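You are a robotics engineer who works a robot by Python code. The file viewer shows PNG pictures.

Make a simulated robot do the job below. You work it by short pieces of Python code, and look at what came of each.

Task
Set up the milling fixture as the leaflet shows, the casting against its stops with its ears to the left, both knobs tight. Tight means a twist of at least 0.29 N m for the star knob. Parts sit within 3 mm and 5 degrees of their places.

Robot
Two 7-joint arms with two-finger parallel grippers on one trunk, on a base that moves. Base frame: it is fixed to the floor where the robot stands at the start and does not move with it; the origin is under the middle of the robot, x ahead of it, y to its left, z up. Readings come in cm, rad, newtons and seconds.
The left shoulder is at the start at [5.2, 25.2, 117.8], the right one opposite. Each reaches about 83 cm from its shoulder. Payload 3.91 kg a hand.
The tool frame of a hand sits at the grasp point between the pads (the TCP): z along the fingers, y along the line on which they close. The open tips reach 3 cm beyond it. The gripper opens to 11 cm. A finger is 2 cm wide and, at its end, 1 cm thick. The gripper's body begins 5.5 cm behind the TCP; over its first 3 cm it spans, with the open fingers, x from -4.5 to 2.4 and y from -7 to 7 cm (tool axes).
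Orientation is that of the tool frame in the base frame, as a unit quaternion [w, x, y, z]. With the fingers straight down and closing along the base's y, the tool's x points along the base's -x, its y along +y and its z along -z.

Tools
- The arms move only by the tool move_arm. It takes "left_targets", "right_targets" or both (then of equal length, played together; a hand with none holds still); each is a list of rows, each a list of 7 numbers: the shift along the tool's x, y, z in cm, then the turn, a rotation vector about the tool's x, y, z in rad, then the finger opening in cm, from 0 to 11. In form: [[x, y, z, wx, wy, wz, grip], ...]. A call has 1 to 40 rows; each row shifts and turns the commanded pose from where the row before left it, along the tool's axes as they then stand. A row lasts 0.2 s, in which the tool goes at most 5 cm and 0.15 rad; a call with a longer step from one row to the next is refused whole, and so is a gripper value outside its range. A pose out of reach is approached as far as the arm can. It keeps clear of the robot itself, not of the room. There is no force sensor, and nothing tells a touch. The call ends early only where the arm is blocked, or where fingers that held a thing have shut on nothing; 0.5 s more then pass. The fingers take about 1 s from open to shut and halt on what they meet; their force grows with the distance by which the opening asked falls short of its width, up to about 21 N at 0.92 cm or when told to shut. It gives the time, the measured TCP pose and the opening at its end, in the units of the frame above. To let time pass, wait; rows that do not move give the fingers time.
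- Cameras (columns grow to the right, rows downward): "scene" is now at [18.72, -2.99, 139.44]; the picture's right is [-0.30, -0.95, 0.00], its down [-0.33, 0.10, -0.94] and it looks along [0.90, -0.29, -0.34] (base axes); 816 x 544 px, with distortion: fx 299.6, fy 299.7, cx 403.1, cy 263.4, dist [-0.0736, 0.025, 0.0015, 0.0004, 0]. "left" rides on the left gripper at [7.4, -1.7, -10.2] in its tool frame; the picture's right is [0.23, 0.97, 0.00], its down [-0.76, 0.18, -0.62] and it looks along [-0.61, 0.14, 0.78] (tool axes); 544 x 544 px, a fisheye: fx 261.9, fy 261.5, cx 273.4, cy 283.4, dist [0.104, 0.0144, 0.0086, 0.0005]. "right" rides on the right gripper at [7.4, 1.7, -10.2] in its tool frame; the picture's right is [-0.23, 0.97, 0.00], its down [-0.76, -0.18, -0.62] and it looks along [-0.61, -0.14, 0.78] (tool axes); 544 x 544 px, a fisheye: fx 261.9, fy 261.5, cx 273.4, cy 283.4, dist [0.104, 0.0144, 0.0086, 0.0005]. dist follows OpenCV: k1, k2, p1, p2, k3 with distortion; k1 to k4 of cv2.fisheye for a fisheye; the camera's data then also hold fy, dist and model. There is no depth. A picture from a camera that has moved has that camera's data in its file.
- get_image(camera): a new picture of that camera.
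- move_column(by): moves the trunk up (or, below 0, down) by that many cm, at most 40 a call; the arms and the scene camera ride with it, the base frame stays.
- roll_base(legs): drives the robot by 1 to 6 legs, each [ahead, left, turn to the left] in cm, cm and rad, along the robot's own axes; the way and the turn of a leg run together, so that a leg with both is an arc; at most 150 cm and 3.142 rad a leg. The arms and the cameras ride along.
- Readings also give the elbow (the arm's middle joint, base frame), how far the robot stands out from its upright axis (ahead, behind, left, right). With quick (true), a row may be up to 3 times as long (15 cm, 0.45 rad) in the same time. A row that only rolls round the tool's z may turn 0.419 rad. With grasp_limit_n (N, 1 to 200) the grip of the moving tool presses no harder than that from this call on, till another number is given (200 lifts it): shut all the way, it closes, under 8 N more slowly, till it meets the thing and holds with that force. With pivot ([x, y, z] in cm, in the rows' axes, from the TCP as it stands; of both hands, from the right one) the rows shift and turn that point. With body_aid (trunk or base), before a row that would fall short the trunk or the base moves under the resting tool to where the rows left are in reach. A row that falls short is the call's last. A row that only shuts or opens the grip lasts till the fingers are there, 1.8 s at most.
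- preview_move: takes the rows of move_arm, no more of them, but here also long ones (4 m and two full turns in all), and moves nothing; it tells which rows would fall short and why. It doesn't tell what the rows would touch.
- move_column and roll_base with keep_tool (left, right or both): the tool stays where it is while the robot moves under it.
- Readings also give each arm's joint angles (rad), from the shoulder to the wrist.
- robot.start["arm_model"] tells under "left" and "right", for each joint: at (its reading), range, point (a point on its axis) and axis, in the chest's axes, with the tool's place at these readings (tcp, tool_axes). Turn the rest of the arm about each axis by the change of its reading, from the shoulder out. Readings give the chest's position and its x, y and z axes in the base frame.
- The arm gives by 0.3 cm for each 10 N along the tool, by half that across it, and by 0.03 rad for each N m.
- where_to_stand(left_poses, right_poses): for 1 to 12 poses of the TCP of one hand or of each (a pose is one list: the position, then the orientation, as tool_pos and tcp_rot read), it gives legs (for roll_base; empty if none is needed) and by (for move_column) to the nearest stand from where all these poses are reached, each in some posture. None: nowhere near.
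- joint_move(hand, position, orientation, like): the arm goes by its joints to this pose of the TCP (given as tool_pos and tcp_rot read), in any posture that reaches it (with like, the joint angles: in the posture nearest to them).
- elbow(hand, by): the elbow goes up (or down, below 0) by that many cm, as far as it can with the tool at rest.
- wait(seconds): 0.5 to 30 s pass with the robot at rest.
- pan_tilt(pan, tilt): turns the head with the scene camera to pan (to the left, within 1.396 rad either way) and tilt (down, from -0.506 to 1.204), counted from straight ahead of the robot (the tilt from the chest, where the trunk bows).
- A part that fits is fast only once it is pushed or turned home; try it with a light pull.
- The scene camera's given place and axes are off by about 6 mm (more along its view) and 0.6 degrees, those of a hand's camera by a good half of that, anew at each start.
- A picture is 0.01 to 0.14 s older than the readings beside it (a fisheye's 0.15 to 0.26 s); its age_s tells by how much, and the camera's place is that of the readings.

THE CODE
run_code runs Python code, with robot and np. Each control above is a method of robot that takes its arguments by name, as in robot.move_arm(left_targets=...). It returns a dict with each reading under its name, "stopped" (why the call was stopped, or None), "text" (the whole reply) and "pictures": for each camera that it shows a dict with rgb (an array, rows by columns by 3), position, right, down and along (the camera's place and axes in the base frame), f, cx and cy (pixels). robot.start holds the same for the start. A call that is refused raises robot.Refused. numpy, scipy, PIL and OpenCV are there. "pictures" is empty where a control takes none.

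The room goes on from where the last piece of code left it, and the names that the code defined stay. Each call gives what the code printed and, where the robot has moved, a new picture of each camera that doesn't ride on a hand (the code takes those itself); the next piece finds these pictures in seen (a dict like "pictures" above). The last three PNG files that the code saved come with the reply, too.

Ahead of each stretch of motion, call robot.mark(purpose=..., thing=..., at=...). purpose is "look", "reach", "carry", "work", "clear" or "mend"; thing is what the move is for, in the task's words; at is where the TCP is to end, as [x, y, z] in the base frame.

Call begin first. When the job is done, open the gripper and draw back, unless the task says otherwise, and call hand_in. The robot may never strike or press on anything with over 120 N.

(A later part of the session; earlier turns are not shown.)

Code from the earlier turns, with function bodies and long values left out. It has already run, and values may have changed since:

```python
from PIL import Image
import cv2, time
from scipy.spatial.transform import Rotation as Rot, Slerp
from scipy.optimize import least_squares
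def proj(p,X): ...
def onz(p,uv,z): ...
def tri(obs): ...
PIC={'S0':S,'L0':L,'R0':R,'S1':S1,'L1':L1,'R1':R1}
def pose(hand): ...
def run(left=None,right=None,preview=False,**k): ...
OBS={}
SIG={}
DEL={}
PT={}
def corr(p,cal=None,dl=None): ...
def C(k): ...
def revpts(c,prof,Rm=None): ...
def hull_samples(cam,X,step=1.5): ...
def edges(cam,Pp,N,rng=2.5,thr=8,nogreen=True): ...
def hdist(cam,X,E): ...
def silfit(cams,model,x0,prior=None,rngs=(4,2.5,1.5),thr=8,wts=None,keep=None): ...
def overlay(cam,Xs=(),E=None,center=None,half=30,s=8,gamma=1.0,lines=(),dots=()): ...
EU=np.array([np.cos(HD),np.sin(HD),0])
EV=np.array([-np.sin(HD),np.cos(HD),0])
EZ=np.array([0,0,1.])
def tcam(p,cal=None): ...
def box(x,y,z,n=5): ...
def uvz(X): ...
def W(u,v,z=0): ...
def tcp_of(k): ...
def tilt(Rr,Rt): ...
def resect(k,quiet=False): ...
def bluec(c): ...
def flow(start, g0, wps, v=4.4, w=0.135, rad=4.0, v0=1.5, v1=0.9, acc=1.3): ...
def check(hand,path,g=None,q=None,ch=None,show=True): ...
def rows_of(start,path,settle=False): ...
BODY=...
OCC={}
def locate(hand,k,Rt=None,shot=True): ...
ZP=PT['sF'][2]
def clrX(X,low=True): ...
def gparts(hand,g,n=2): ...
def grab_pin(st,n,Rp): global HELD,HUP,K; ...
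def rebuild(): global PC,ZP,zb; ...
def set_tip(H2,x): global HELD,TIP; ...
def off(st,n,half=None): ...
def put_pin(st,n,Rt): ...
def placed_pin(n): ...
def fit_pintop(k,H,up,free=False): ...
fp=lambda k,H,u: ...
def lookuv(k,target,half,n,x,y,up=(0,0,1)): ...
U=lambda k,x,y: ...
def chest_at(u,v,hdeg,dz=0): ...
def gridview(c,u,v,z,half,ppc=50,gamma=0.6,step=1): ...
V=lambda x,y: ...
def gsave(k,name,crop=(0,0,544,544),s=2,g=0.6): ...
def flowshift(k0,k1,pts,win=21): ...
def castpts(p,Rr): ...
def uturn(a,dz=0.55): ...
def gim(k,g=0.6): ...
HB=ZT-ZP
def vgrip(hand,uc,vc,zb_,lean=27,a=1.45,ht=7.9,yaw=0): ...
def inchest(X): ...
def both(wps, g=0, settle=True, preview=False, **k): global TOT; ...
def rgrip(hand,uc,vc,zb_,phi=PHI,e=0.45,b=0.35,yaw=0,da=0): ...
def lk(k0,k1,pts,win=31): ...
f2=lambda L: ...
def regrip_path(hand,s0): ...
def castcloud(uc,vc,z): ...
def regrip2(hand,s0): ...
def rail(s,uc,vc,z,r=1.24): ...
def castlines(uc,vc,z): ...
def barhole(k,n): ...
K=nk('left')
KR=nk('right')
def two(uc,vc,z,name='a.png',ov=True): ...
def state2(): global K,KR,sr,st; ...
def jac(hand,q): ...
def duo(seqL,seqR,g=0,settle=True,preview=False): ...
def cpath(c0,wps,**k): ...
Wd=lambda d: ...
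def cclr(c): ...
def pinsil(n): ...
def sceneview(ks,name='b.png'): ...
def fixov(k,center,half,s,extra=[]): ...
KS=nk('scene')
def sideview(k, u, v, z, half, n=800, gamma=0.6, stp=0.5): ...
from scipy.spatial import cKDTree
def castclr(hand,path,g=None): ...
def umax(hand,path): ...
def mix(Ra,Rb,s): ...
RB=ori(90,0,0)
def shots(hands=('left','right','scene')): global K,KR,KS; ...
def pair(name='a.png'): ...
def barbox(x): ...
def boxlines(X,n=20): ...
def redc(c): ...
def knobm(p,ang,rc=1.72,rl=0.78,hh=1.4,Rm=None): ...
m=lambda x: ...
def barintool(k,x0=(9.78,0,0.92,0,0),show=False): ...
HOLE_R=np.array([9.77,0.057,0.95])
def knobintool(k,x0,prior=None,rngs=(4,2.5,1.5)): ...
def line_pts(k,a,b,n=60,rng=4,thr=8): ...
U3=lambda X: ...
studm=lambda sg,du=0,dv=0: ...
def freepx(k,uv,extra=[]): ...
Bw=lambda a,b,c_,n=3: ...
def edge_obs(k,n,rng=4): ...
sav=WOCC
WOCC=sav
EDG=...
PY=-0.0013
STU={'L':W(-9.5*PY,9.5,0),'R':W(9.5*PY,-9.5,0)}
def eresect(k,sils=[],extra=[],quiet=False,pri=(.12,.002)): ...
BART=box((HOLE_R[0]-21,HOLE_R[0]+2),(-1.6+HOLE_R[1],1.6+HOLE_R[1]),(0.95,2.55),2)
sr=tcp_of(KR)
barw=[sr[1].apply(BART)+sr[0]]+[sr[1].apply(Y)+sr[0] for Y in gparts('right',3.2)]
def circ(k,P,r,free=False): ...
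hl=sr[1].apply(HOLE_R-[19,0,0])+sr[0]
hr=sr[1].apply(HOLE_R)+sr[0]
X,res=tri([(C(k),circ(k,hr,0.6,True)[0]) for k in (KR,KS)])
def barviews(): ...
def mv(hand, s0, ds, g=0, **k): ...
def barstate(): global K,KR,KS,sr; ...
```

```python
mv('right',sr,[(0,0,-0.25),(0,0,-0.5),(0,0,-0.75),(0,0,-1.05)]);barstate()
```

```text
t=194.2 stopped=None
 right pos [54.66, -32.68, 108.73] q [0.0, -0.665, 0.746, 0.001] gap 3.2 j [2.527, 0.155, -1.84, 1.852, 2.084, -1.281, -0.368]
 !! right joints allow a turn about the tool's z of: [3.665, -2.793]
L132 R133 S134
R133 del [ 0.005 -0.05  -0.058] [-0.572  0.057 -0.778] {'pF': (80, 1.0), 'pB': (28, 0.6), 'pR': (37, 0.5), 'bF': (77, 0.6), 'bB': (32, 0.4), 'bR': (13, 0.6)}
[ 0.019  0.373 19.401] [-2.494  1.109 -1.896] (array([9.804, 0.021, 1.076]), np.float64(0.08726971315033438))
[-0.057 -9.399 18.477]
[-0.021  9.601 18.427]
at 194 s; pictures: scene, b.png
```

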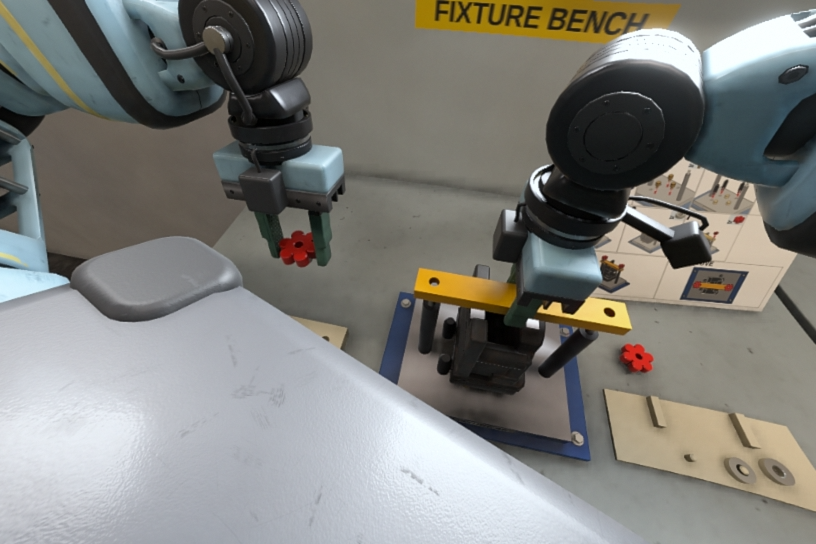

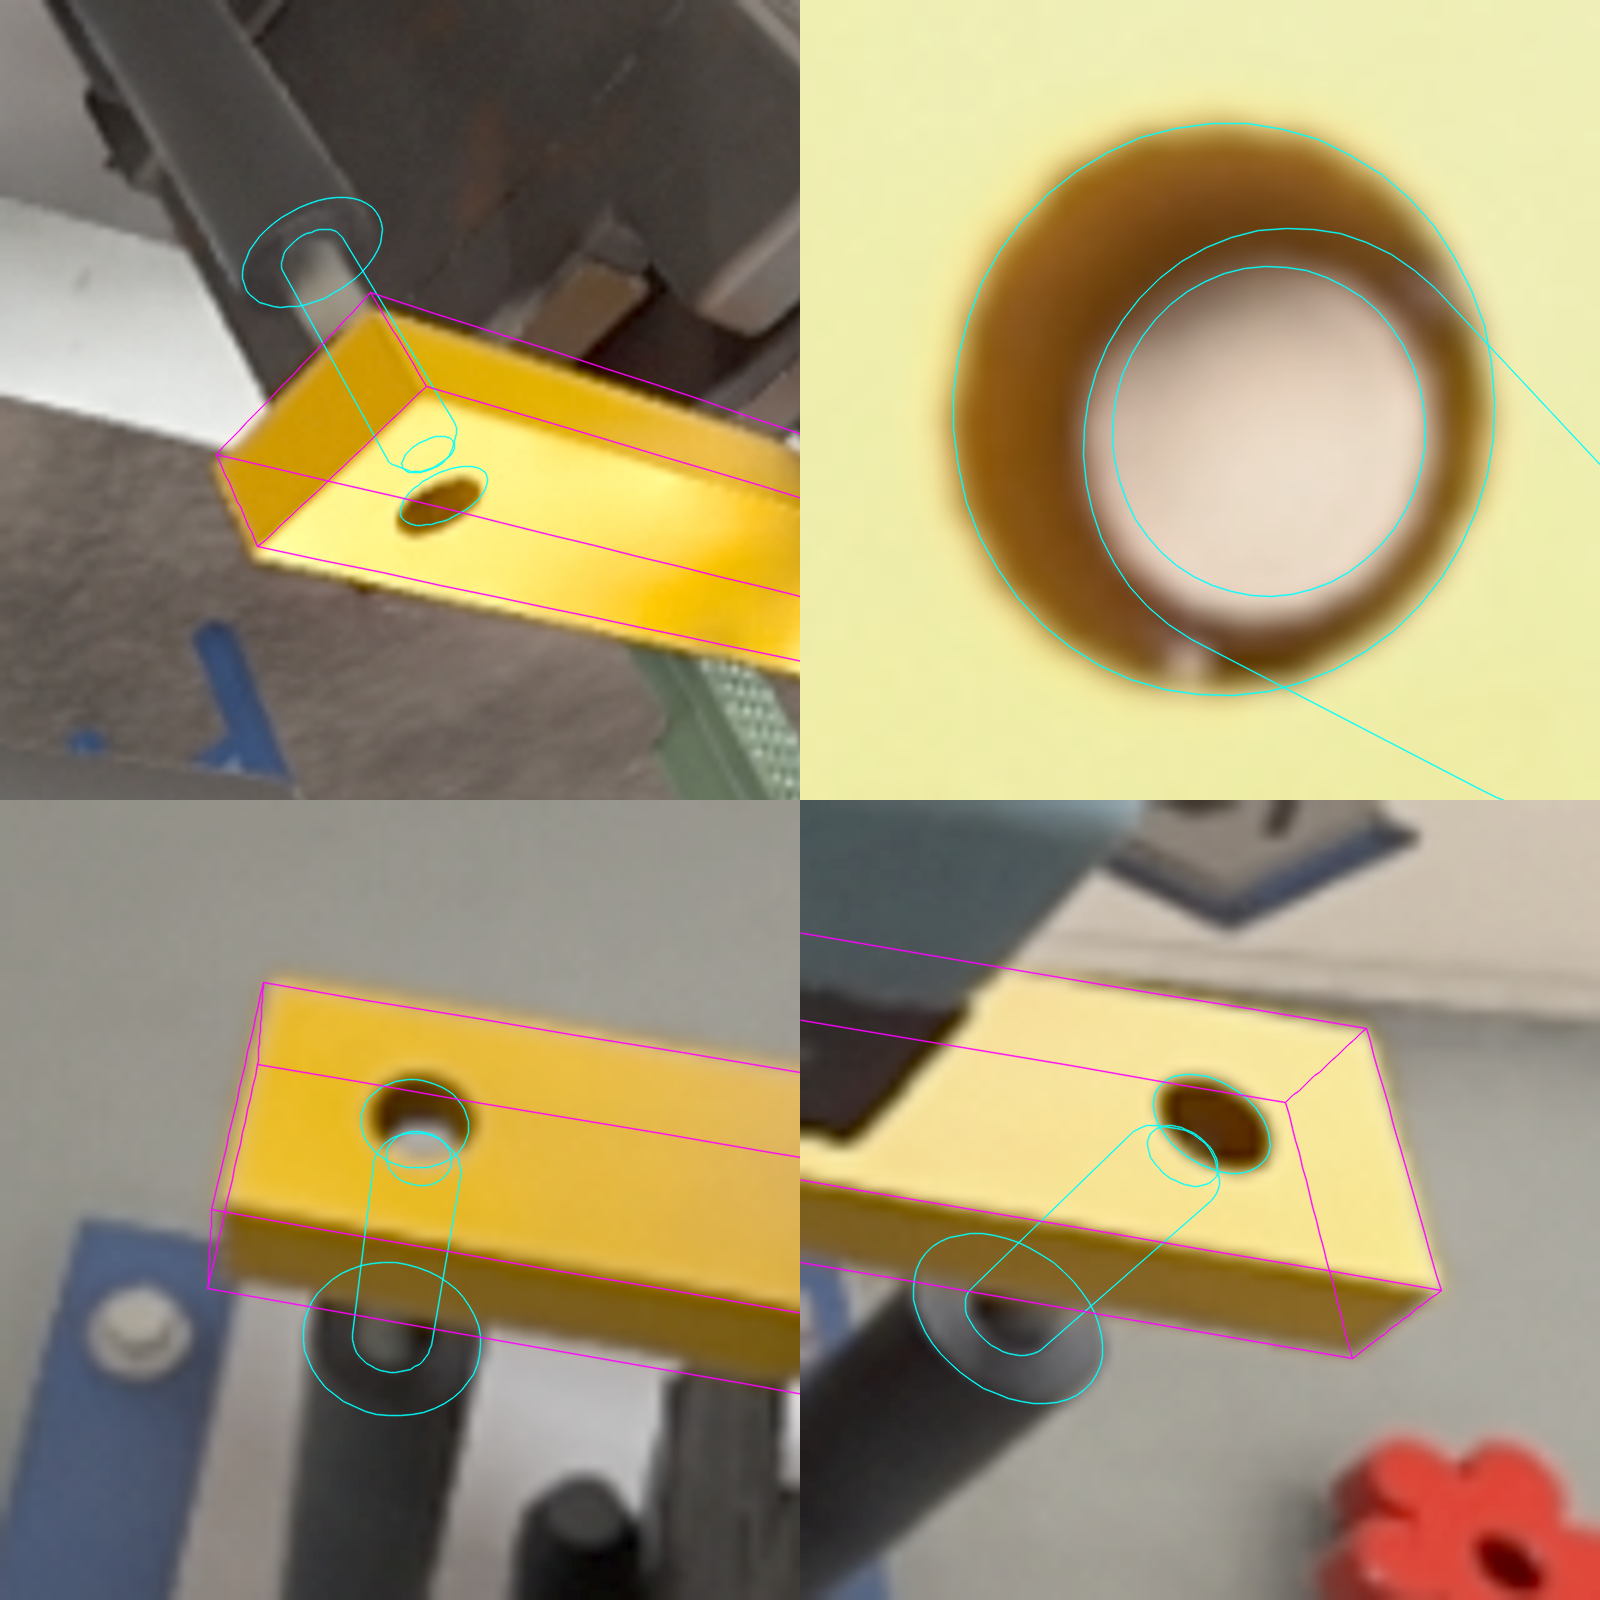

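```python
mv('right',sr,[(0.02,-0.06,-0.4),(0.03,-0.07,-1.0),(0.03,-0.08,-1.6),(0.03,-0.08,-2.2),(0.03,-0.08,-2.65),(0.03,-0.08,-2.95)]);barstate()
```

```text
t=195.9 stopped=None
 right pos [54.7, -32.87, 105.79] q [0.0, -0.665, 0.746, 0.0] gap 3.2 j [2.498, 0.143, -1.89, 1.876, 2.037, -1.223, -0.351]
 !! right joints allow a turn about the tool's z of: [3.84, -2.793]
L135 R136 S137
R136 del [0.075 0.    0.068] [-0.751 -0.531 -1.899] {'pF': (80, 1.2), 'pB': (29, 0.6), 'pR': (41, 0.5), 'bF': (76, 0.8), 'bR': (8, 0.8)}
[ 0.139  0.145 16.459] [-3.577  1.427 -1.561] (array([9.726, 0.076, 0.842]), np.float64(0.129390955029141))
[ 0.066 -9.628 15.545]
[ 0.096  9.371 15.475]
at 196 s; pictures: scene, b.png
```

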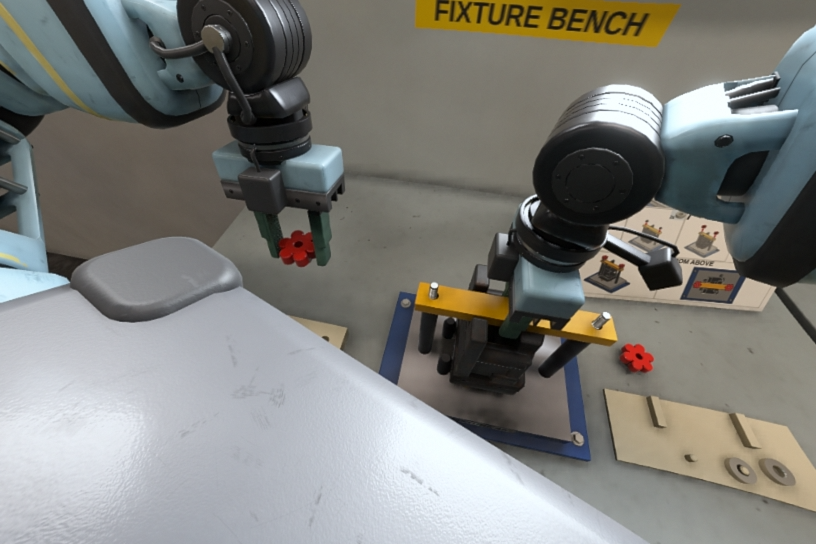

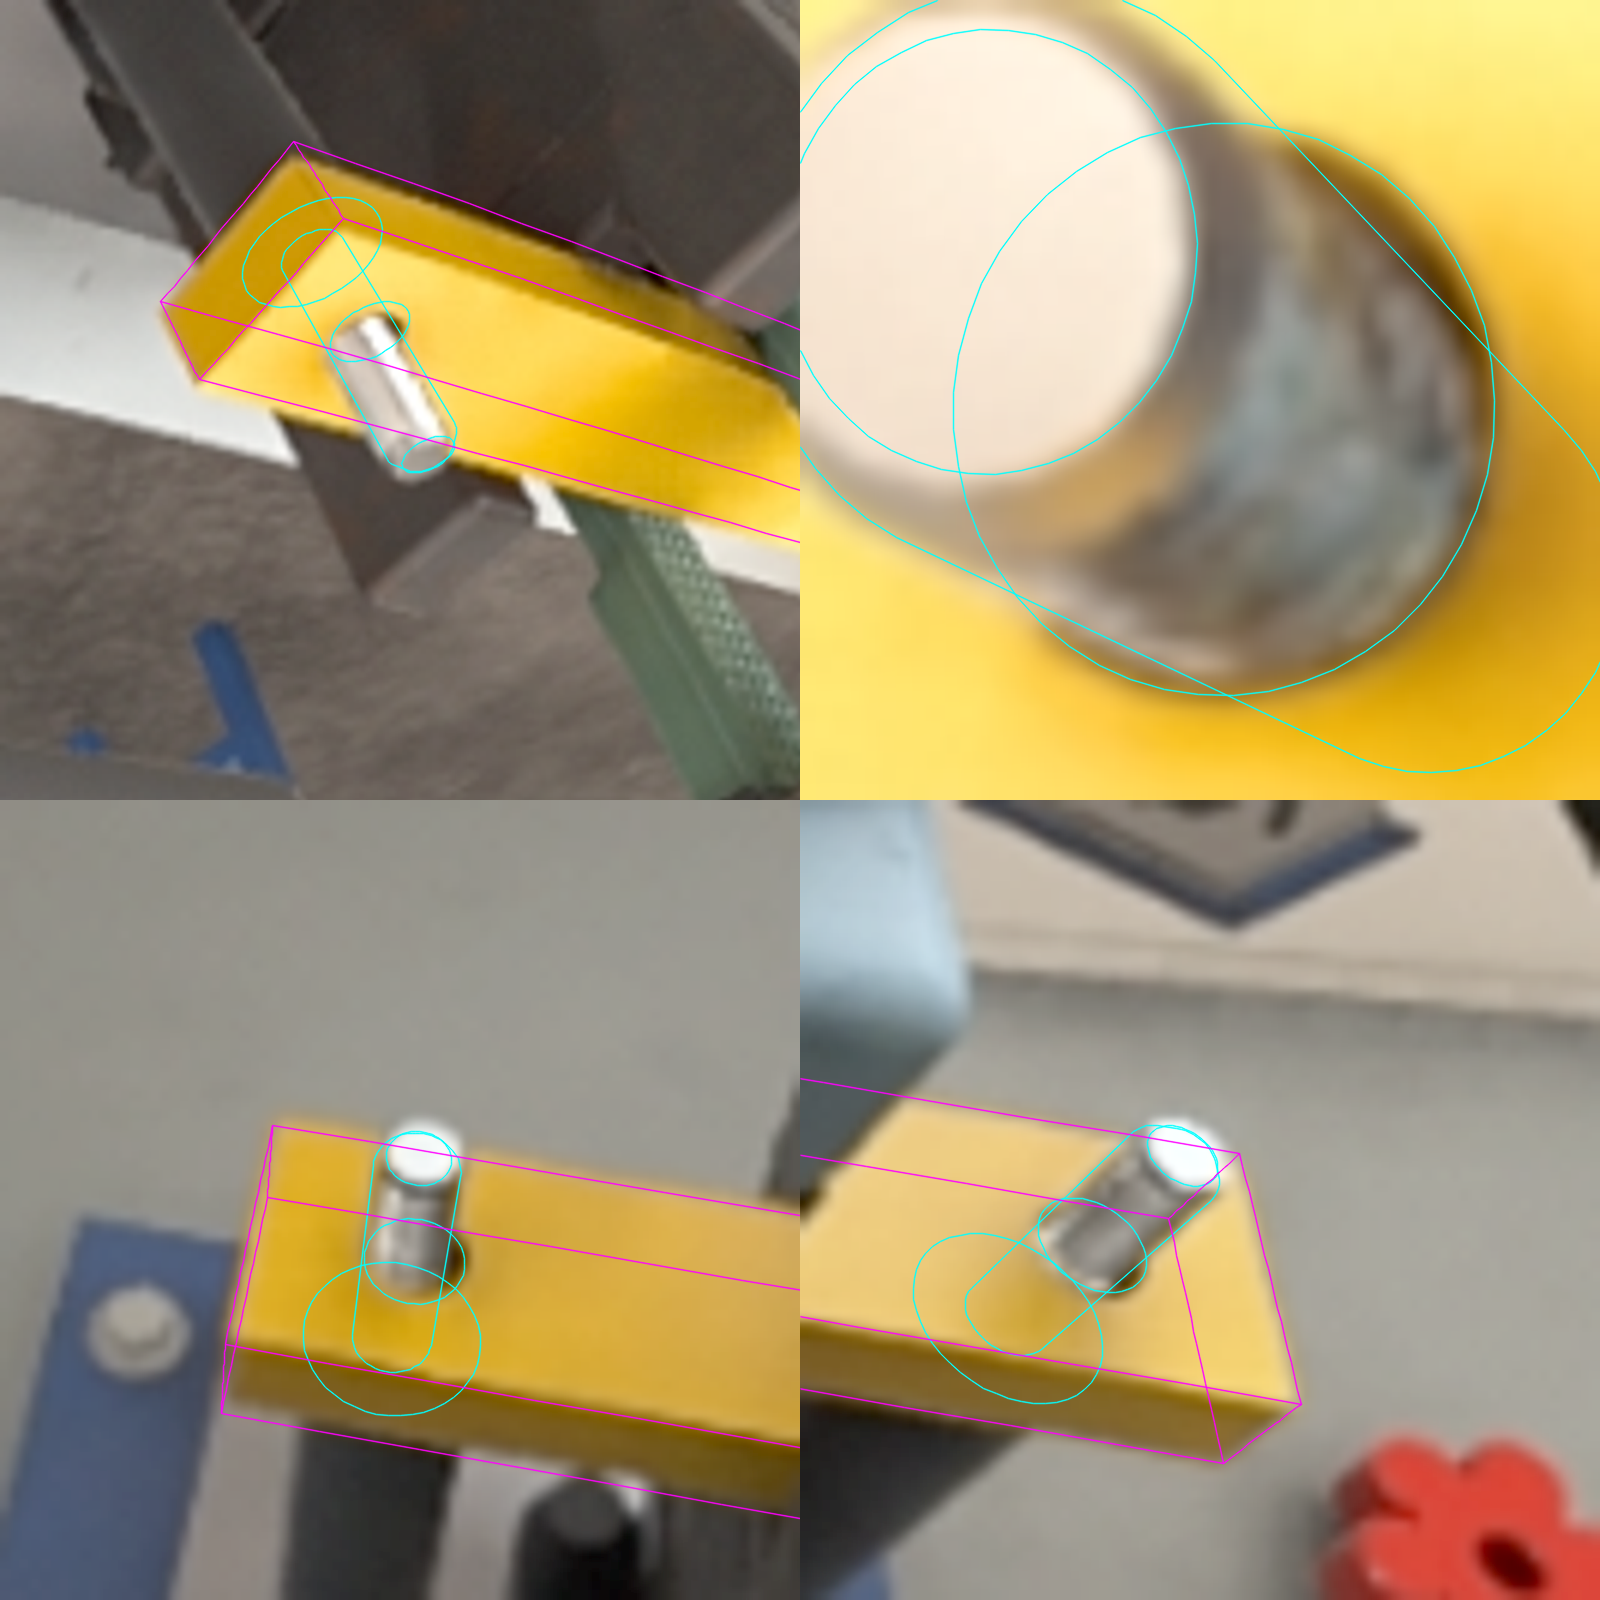

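```python
robot.mark(purpose='work',thing='clamp bar',at=[float(x) for x in sr[0]-EZ*0.1])
mv('right',sr,[(-0.03,0.05,-0.2)]);barstate()
def washm(x,t=None): return revpts(W(x[0],x[1],x[2]),[(x[3],0),(x[3],-(x[4] if t is None else t))])
WS={}
ims=[]
for nm,x0 in (('peg',[-7.7,-35.9,-2.4,1.45,0.6]),('flat',[-6.6,-40.6,-2.4,1.45,0.6])):
    ks=['R116','R119','R58','R76','tmpS']
    x,Es,e=silfit([C(k) for k in ks],washm,x0,rngs=(4,2.5,1.5),thr=5);WS[nm]=x;print(nm,x,e)
    ims.append(np.hstack([overlay(C(k),[washm(x)],E,half=hh,s=360//(2*hh)) for k,E,hh in zip(ks,Es,(36,45,30,18,18))]))
    for k in ('R116','R119'):
        xx,_,e=silfit([C(k)],lambda y:revpts(W(y[0],y[1],x[2]),[(y[2],0)]),[x[0],x[1],0.62],rngs=(2,1.2));print('  hole',k,xx,e)
Image.fromarray(np.vstack(ims)).save('a.png')
```

```text
t=196.6 stopped=None
 right pos [54.67, -32.84, 105.77] q [-0.002, -0.666, 0.746, -0.002] gap 3.2 j [2.498, 0.141, -1.89, 1.876, 2.033, -1.223, -0.346]
 !! right joints allow a turn about the tool's z of: [3.84, -2.793]
L138 R139 S140
R139 del [ 0.045 -0.058 -0.03 ] [-0.94  -0.202 -0.954] {'pF': (80, 1.1), 'pB': (29, 0.6), 'pR': (41, 0.4), 'bF': (76, 0.7), 'bR': (7, 0.4)}
[ 0.103  0.172 16.444] [-7.65   0.573 -1.266] (array([9.719, 0.074, 0.794]), np.float64(0.18751752416461898))
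[ 0.034 -9.605 15.569]
[ 0.058  9.394 15.424]
peg [ -7.746 -35.897  -2.51    1.449   0.038] 0.13983206816044458
  hole R116 [ -7.75  -35.884   0.641] 0.07009075747569504
  hole R119 [ -7.754 -35.894   0.65 ] 0.0674525274744866
flat [ -6.617 -40.561  -2.038   1.398   0.76 ] 0.21873733545206164
  hole R116 [ -6.621 -40.542   0.623] 0.06334969104140242
  hole R119 [ -6.593 -40.564   0.631] 0.0790808121307478
at 197 s; pictures: scene, b.png, a.png
```

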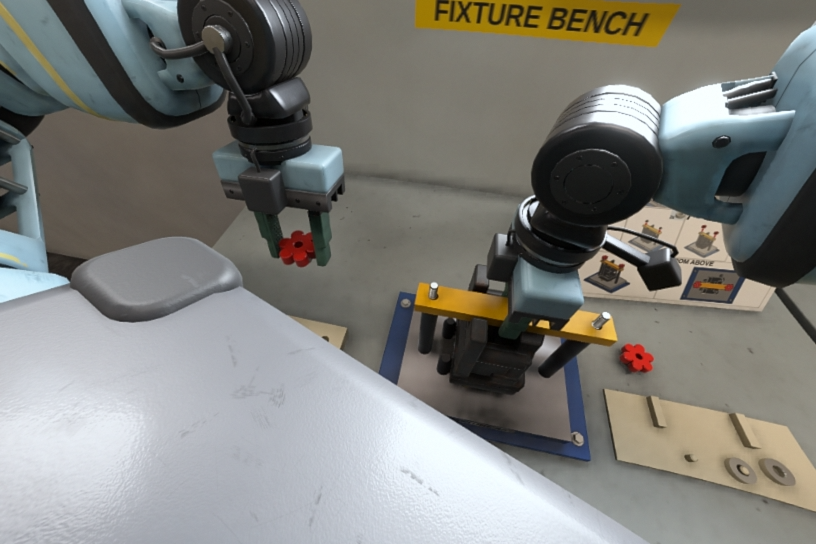

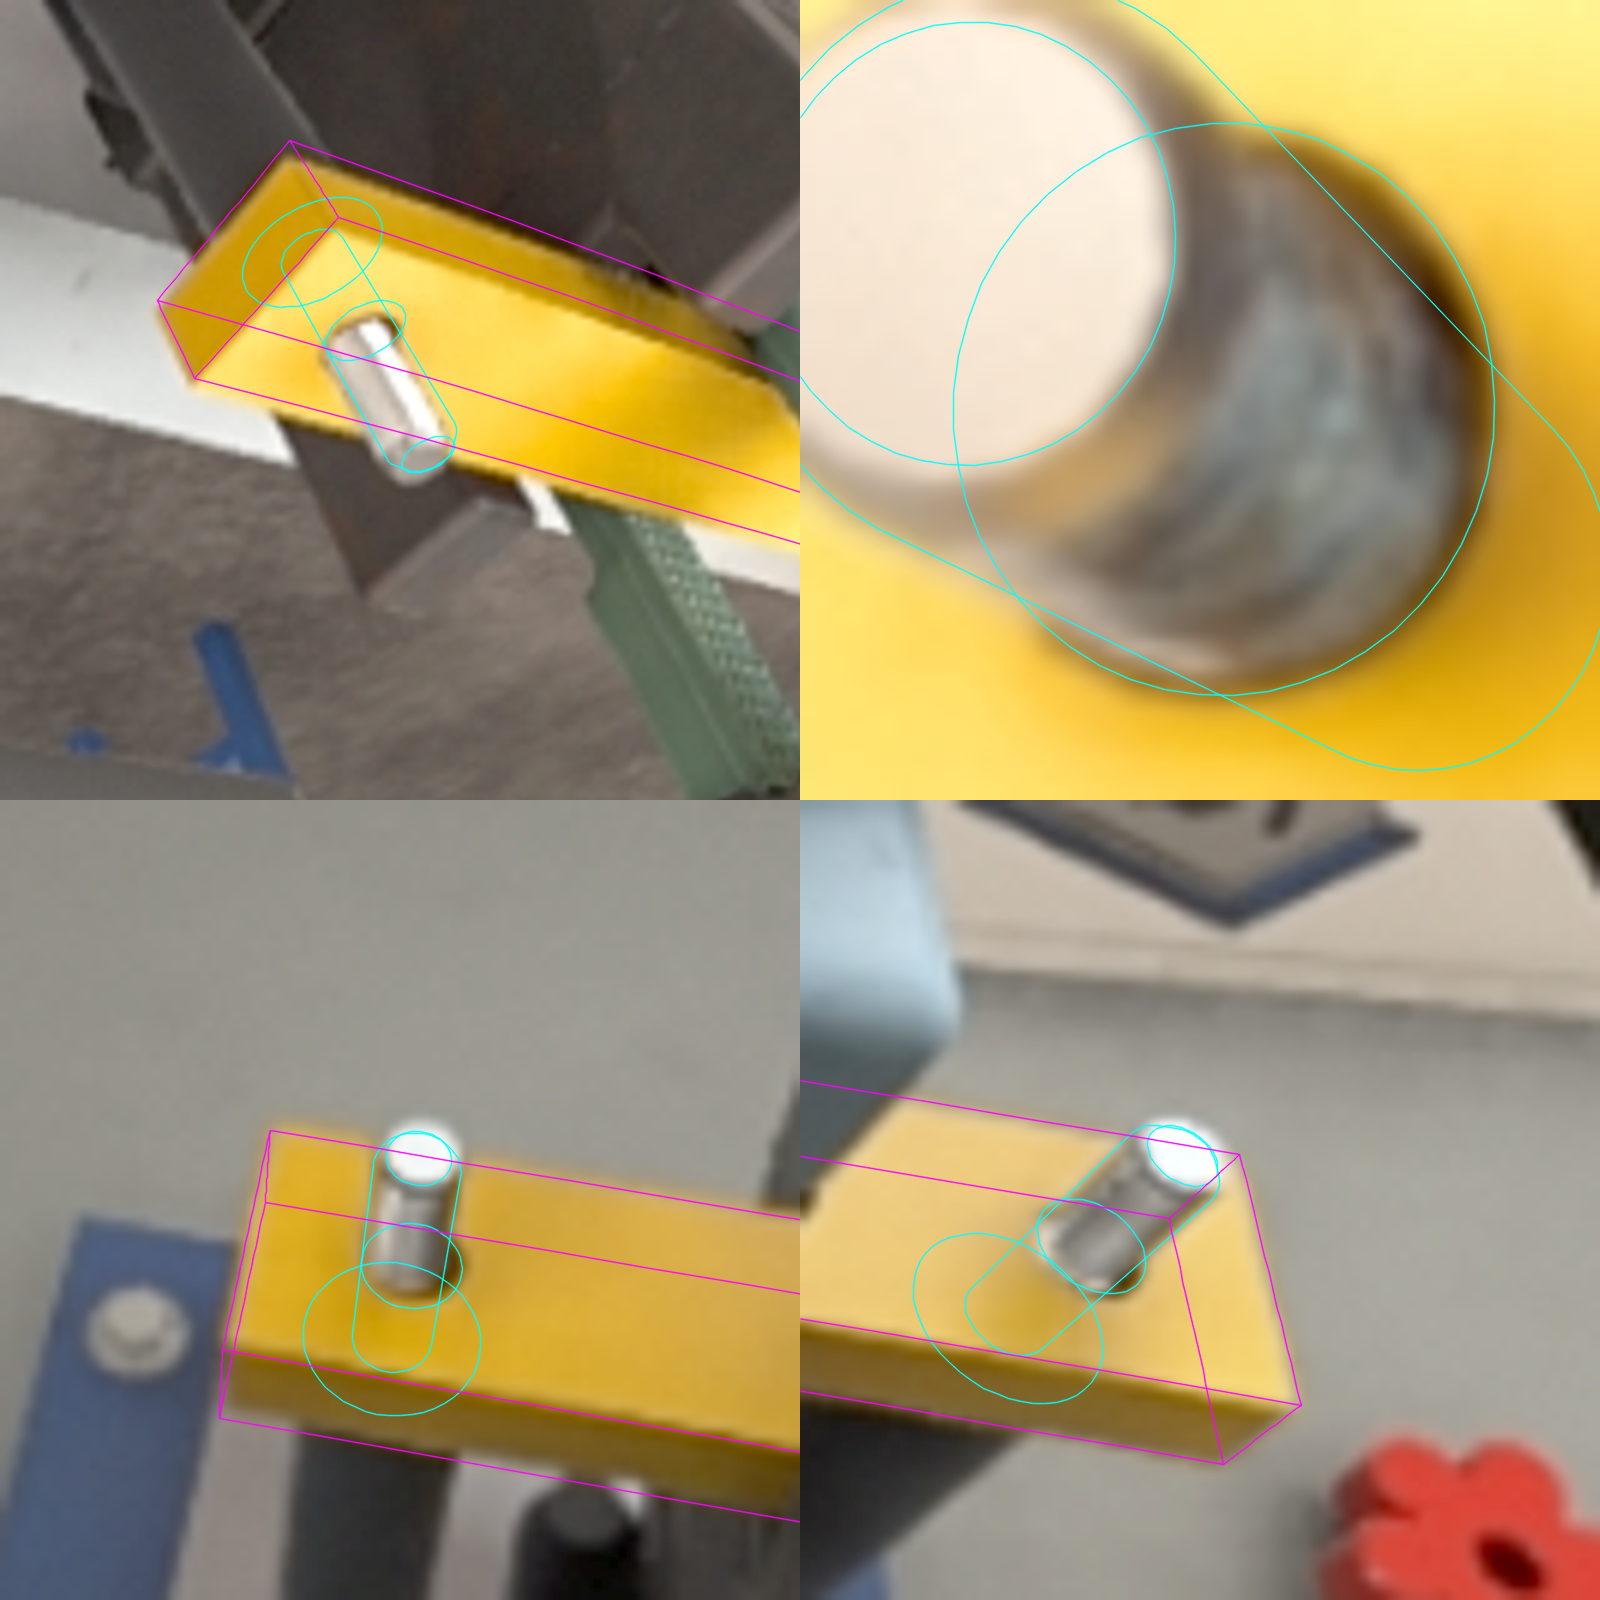

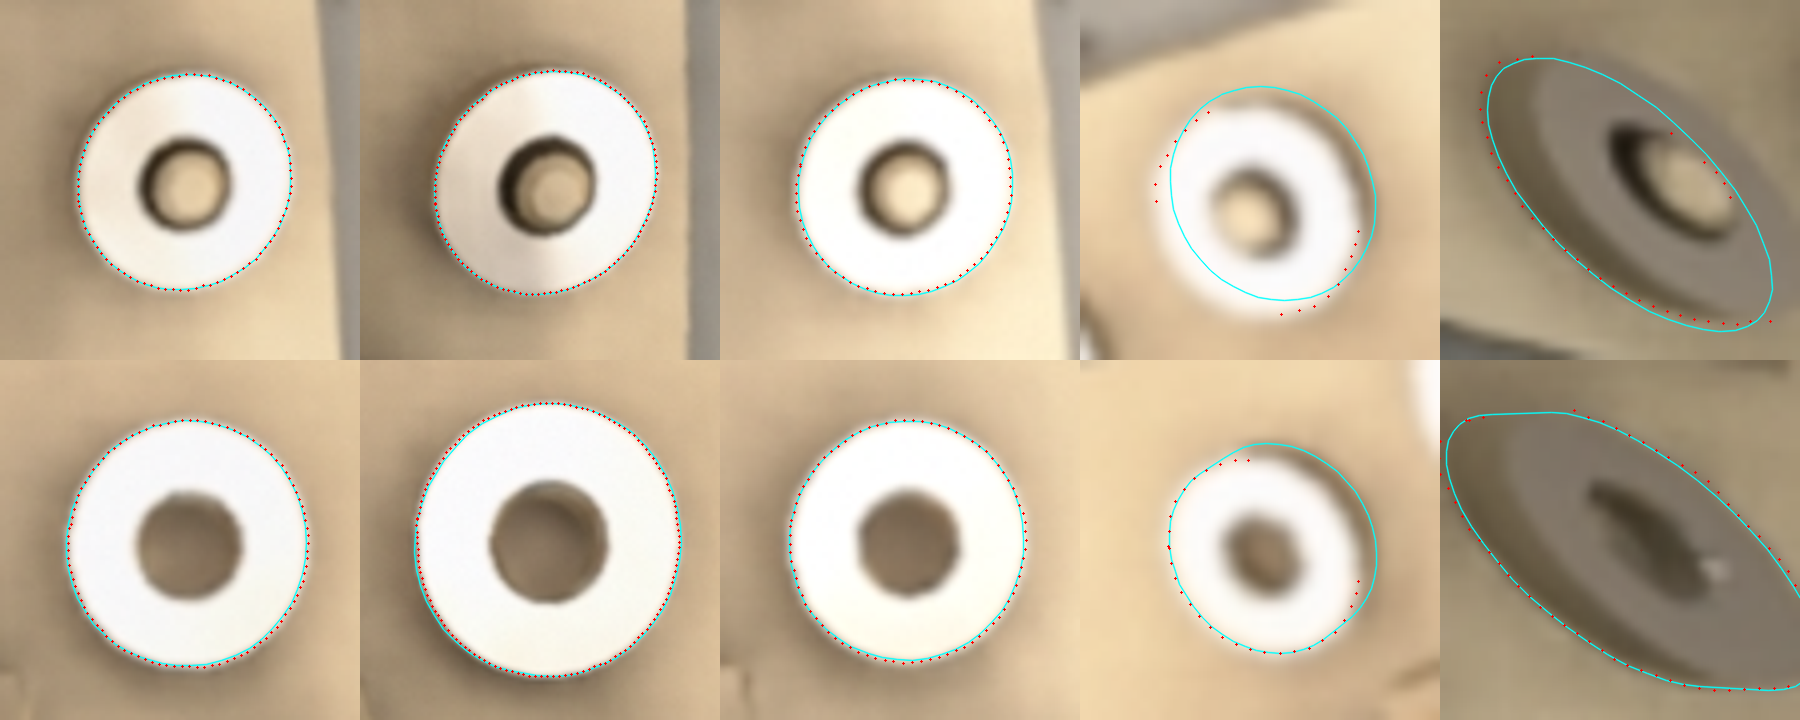

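```python
for nm in WS:
    x,Es,e=silfit([C(k) for k in ('R116','R119')],lambda y:revpts(W(y[0],y[1],y[2]),[(1.4,0)]),[WS[nm][0],WS[nm][1],-2.06],rngs=(4,2.5,1.5));print(nm,x,e);WS[nm]=x
Image.fromarray(np.hstack([gridview(C(k),-5,-40,-2.78,7,ppc=42,gamma=0.9) for k in ('R124','R76',KS)])).save('b.png')
OCC['right']=[]
FIXBAR=Bw((-1.6,1.6),(-11.5,11.5),(13.9,15.5),30);CC=cKDTree(np.vstack([castcloud(0.3,0.27,1.42),FIXBAR]))
WOCC=WOCC+[Bw((-1.7,1.7),(a,a+4),(13.9,15.5)) for a in np.arange(-12,12,4)]
hv=W(WS['peg'][0],WS['peg'][1],3.2)
s0=(sr[0]-EZ*0.2,sr[1]*Rot.identity());s0=(s0[0],RB)
pr=[(s0[0]+EZ*0.15,RB,0),(s0[0]+EZ*0.15,RB,4.4)]
pr+=flow(pr[-1][:2],4.4,[(W(0,0.1,21),RB,4.4),(W(-4.5,-9,23),RB,4.4),(W(-7,-25,16),RB,4.2),(hv+EZ*3,RB,4.2),(hv,RB,4.2)],v=4.0,rad=4,v0=1.0,v1=0.7,acc=1.0)
check('right',pr[2:]);print(castclr('right',pr[2:]))
robot.mark(purpose='clear',thing='clamp bar',at=[float(x) for x in W(0,0.1,21)])
rows=rows_of(s0,pr,True);run(right=rows[:2])
robot.mark(purpose='reach',thing='washer',at=[float(x) for x in W(WS['peg'][0],WS['peg'][1],0.3)])
run(right=rows[2:]);shots();pair()
```

```text
peg [ -7.629 -36.037  -2.053] 0.19327230620058344
flat [ -6.588 -40.56   -2.01 ] 0.1572860075507947
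n 16 hand [ 6.6  8.   6.5  3.2  1.5  2.   5.2  8.3 10.1 12.5 15.1 17.4 19.9 21.4 21.6 21.6] 
 arm [15.6 17.2 19.  20.1 20.3 19.9 19.3 19.3 19.6 19.9 20.3 21.2 22.6 23.4 23.2 23.1] 
 ikerr 0.00 q [ 2.346  1.133 -2.241  2.038  1.574 -1.216 -1.061] elbow [ 15.296 -76.395 122.214]
[ 0.5  1.   2.7  3.6  4.   3.1  3.6  6.8  9.9 11.4 13.4 16.  18.6 20.2 20.3 20.3]
t=197.3 stopped=None
 right pos [54.5, -32.7, 105.62] q [0.0, -0.666, 0.746, 0.001] gap 4.41 j [2.492, 0.141, -1.89, 1.88, 2.032, -1.216, -0.344]
 !! right joints allow a turn about the tool's z of: [3.84, -2.793]
t=201.0 stopped=None
 right pos [42.8, -67.8, 92.67] q [0.0, -0.666, 0.746, 0.001] gap 4.41 j [2.295, 1.154, -2.169, 2.049, 1.559, -1.25, -1.054]
 !! right joints allow a turn about the tool's z of: [4.014, -1.92]
L141 R142 S143
at 201 s; pictures: scene, b.png, a.png
```

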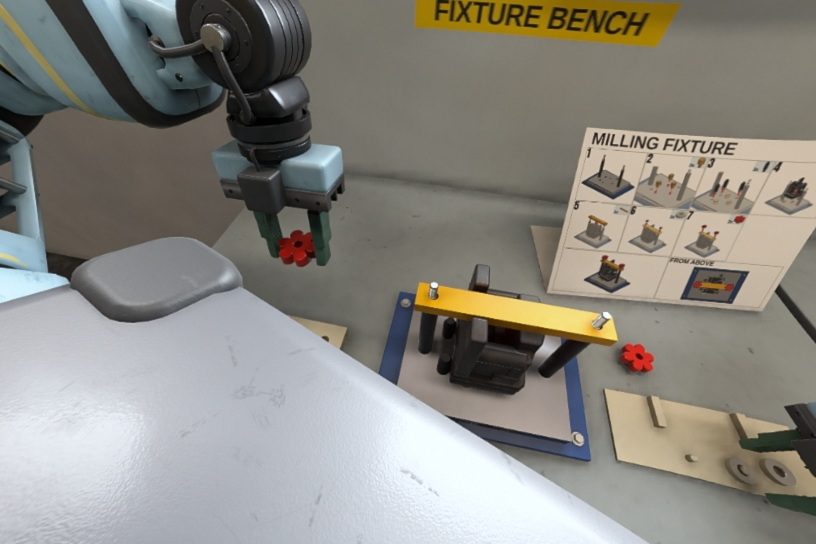

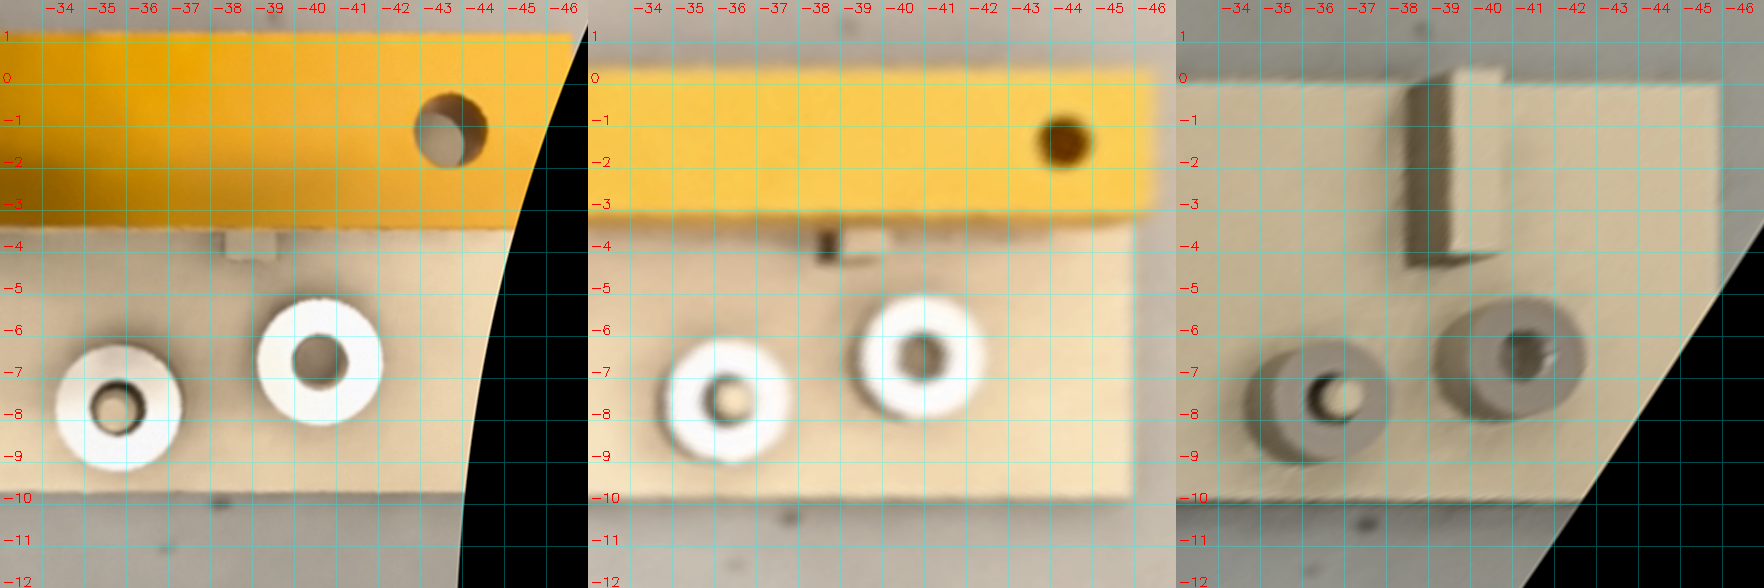

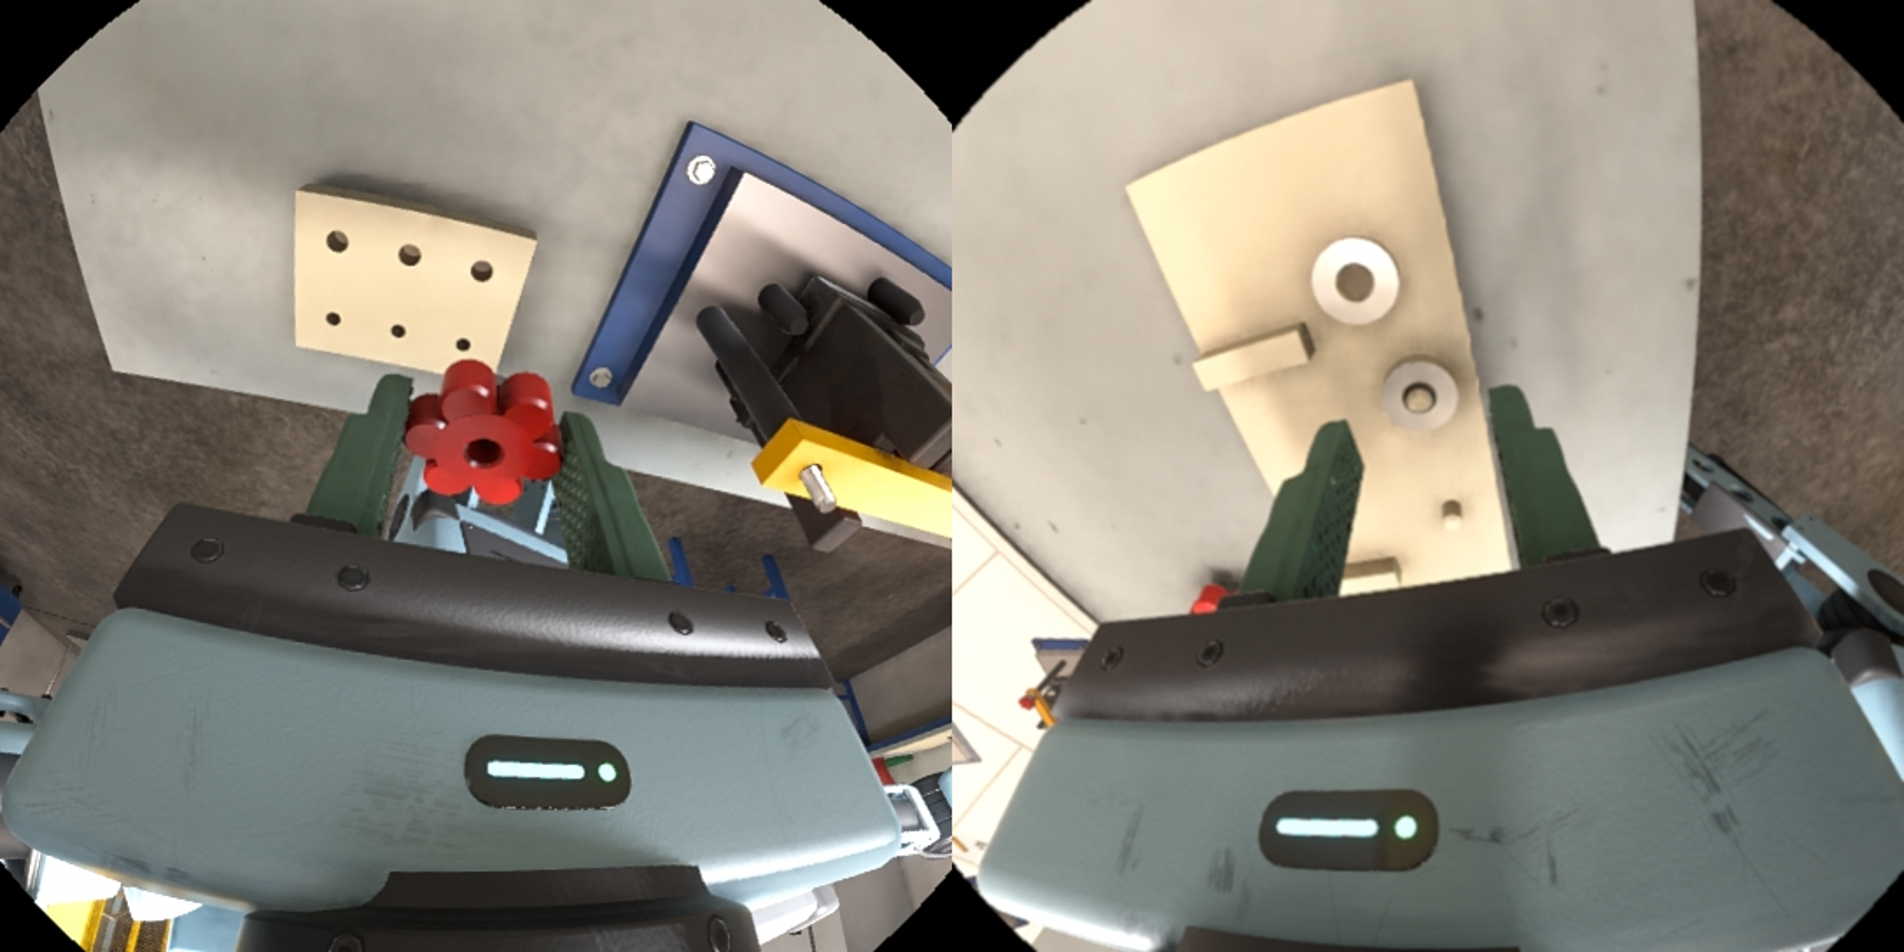

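```python
PT['wP']=W(*WS['peg'][:2],-2.03);PT['wF']=W(*WS['flat'][:2],-2.03)
def wobs(k,n):
    c=C(k);P=PT[n]
    x,Es,e=silfit([bluec(c)],lambda y:revpts([y[0],y[1],P[2]],[(y[2],0)]),[P[0],P[1],1.4],rngs=(4,2.5,1.5),thr=5,keep=lambda c_,E:freepx(k,E))
    x2_,E2,e2=silfit([bluec(c)],lambda y:revpts([y[0],y[1],P[2]],[(y[2],0)]),[x[0],x[1],0.62],rngs=(2,1.2),thr=5)
    OBS[(k,n)]=proj(c,[x[0],x[1],P[2]]);SIG[(k,n)]=0.25;print(k,n,uvz([x[0],x[1],P[2]]),'r %.3f e %.2f'%(x[2],e),'hole',uvz([x2_[0],x2_[1],P[2]]),'r %.3f'%x2_[2])
    return overlay(c,[revpts([x[0],x[1],P[2]],[(x[2],0)]),revpts([x[0],x[1],P[2]],[(x[2],-0.75)])],Es[0],half=45,s=8)
ims=[wobs(KR,n) for n in ('wP','wF')];resect(KR);sr=tcp_of(KR);print(uvz(sr[0]),tilt(sr[1],RB),uvz(pose('right')[0]))
Image.fromarray(np.hstack(ims)).save('a.png')
def trayedges(k,z=-2.78):
    o={}
    for n,(ax,val,lo,hi) in {'F':(0,-9.8,-45,-30),'B':(0,0.1,-45,-40.5),'R':(1,-46,-9.3,-0.3)}.items():
        a,b=((val,lo,z),(val,hi,z)) if ax==0 else ((lo,val,z),(hi,val,z));E=line_pts(k,a,b,rng=5)
        if len(E): E=E[freepx(k,E)]
        if len(E)>8: o[n]=round(float(np.median(U3(onz(C(k),E,ZP+z))[:,ax])),3)
    print(k,np.round(uvz(C(k)['position']),1),o)
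for k in (KR,'R116','R58','R76','S140'): trayedges(k)
```

```text
R142 wP [ -7.762 -35.969  -2.03 ] r 1.386 e 0.18 hole [ -7.725 -35.932  -2.03 ] r 0.634
R142 wF [ -6.713 -40.497  -2.03 ] r 1.405 e 0.07 hole [ -6.713 -40.497  -2.03 ] r 0.627
R142 del [ 0.106 -0.064 -0.01 ] [-0.602 -0.835 -0.524] res {'wP': 0.07, 'wF': 0.01}
[ -7.739 -35.888   3.267] [ 1.853 -1.451 -0.644] [ -7.878 -35.848   3.32 ]
R142 [ -9.8 -43.2  13.1] {'F': -9.802, 'B': 0.087, 'R': -45.96}
R116 [ -4.2 -40.   15.6] {'F': -9.808, 'B': 0.076, 'R': -45.94}
R58 [ -4.3 -40.2  19.6] {'F': -9.806, 'B': 0.071, 'R': -45.94}
R76 [-12.3 -18.8  36.2] {'F': -9.829, 'B': 0.336, 'R': -45.956}
S140 [-19.5   9.1  45.8] {'F': -9.888, 'B': 0.002, 'R': -45.922}
at 201 s; pictures: a.png
```

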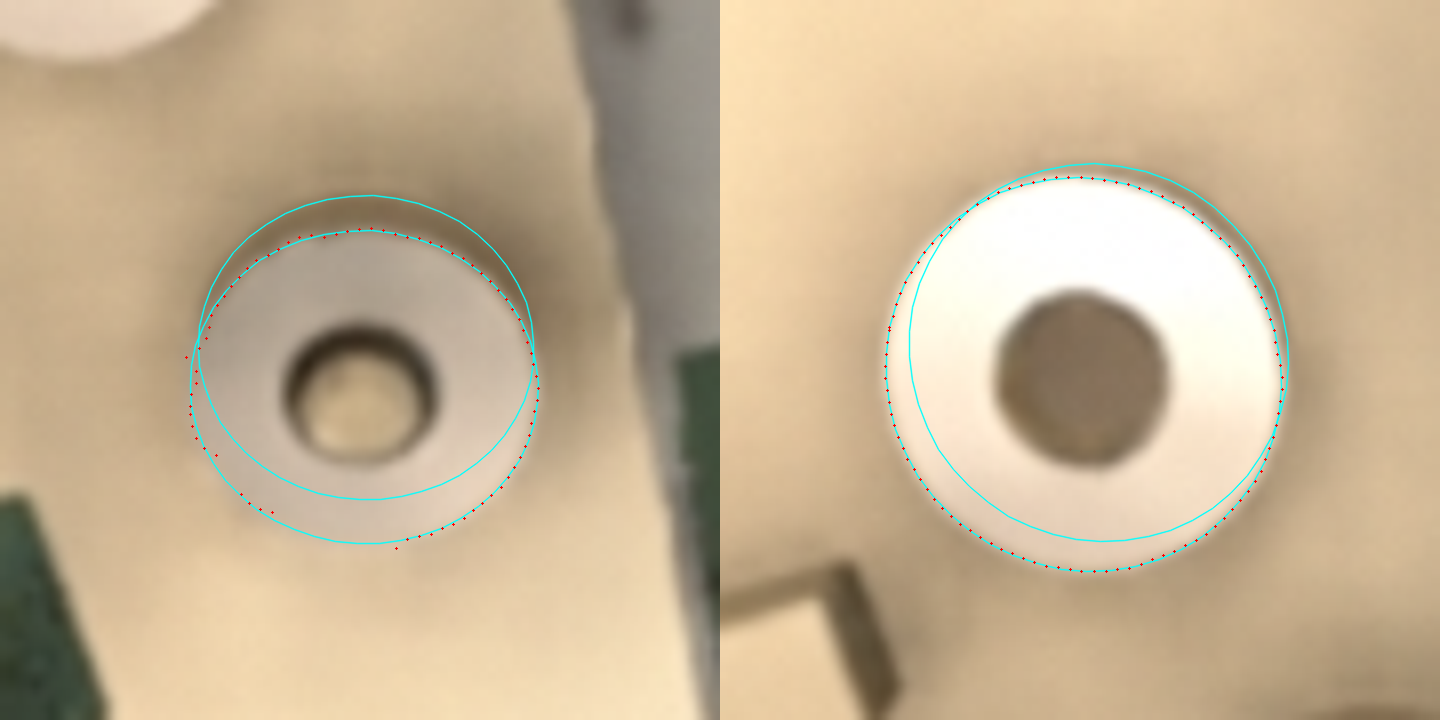

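```python
d=uvz(PT['wP'])-uvz(sr[0]);d[2]=0.32-uvz(sr[0])[2];d[0]+=0.03;print(d)
mv('right',sr,[(d[0]*0.8,d[1]*0.8,d[2]*s) for s in (0.3,0.62,0.88,1)],g=4.2)
shots(('right','scene'));ims=[wobs(KR,n) for n in ('wP','wF')];resect(KR);sr=tcp_of(KR);print(uvz(sr[0]),tilt(sr[1],RB),uvz(pose('right')[0]));trayedges(KR)
Image.fromarray(np.hstack([overlay(C(KR),[],center=(275,235),half=80,s=5),overlay(C(KS),[],center=(750,465),half=50,s=8)])).save('a.png')
```

```text
[ 0.14  -0.15  -2.947]
t=202.3 stopped=None
 right pos [42.9, -67.96, 89.74] q [0.0, -0.666, 0.746, 0.001] gap 4.41 j [2.159, 1.145, -2.119, 2.011, 1.494, -1.208, -1.054]
 !! right joints allow a turn about the tool's z of: [4.014, -1.92]
L141 R144 S145
R144 wP [ -7.64  -35.967  -2.03 ] r 1.402 e 0.12 hole [ -7.626 -35.939  -2.03 ] r 0.643
R144 wF [ -6.623 -40.495  -2.03 ] r 1.400 e 0.08 hole [ -6.619 -40.493  -2.03 ] r 0.633
R144 del [ 0.018 -0.063  0.004] [-0.693 -0.172  0.842] res {'wP': 0.2, 'wF': 0.18}
[ -7.674 -36.103   0.308] [2.228 0.86  0.431] [ -7.761 -35.995   0.39 ]
R144 [ -9.7 -43.4  10.1] {'F': -9.803, 'B': 0.06, 'R': -45.953}
at 202 s; pictures: scene, a.png
```

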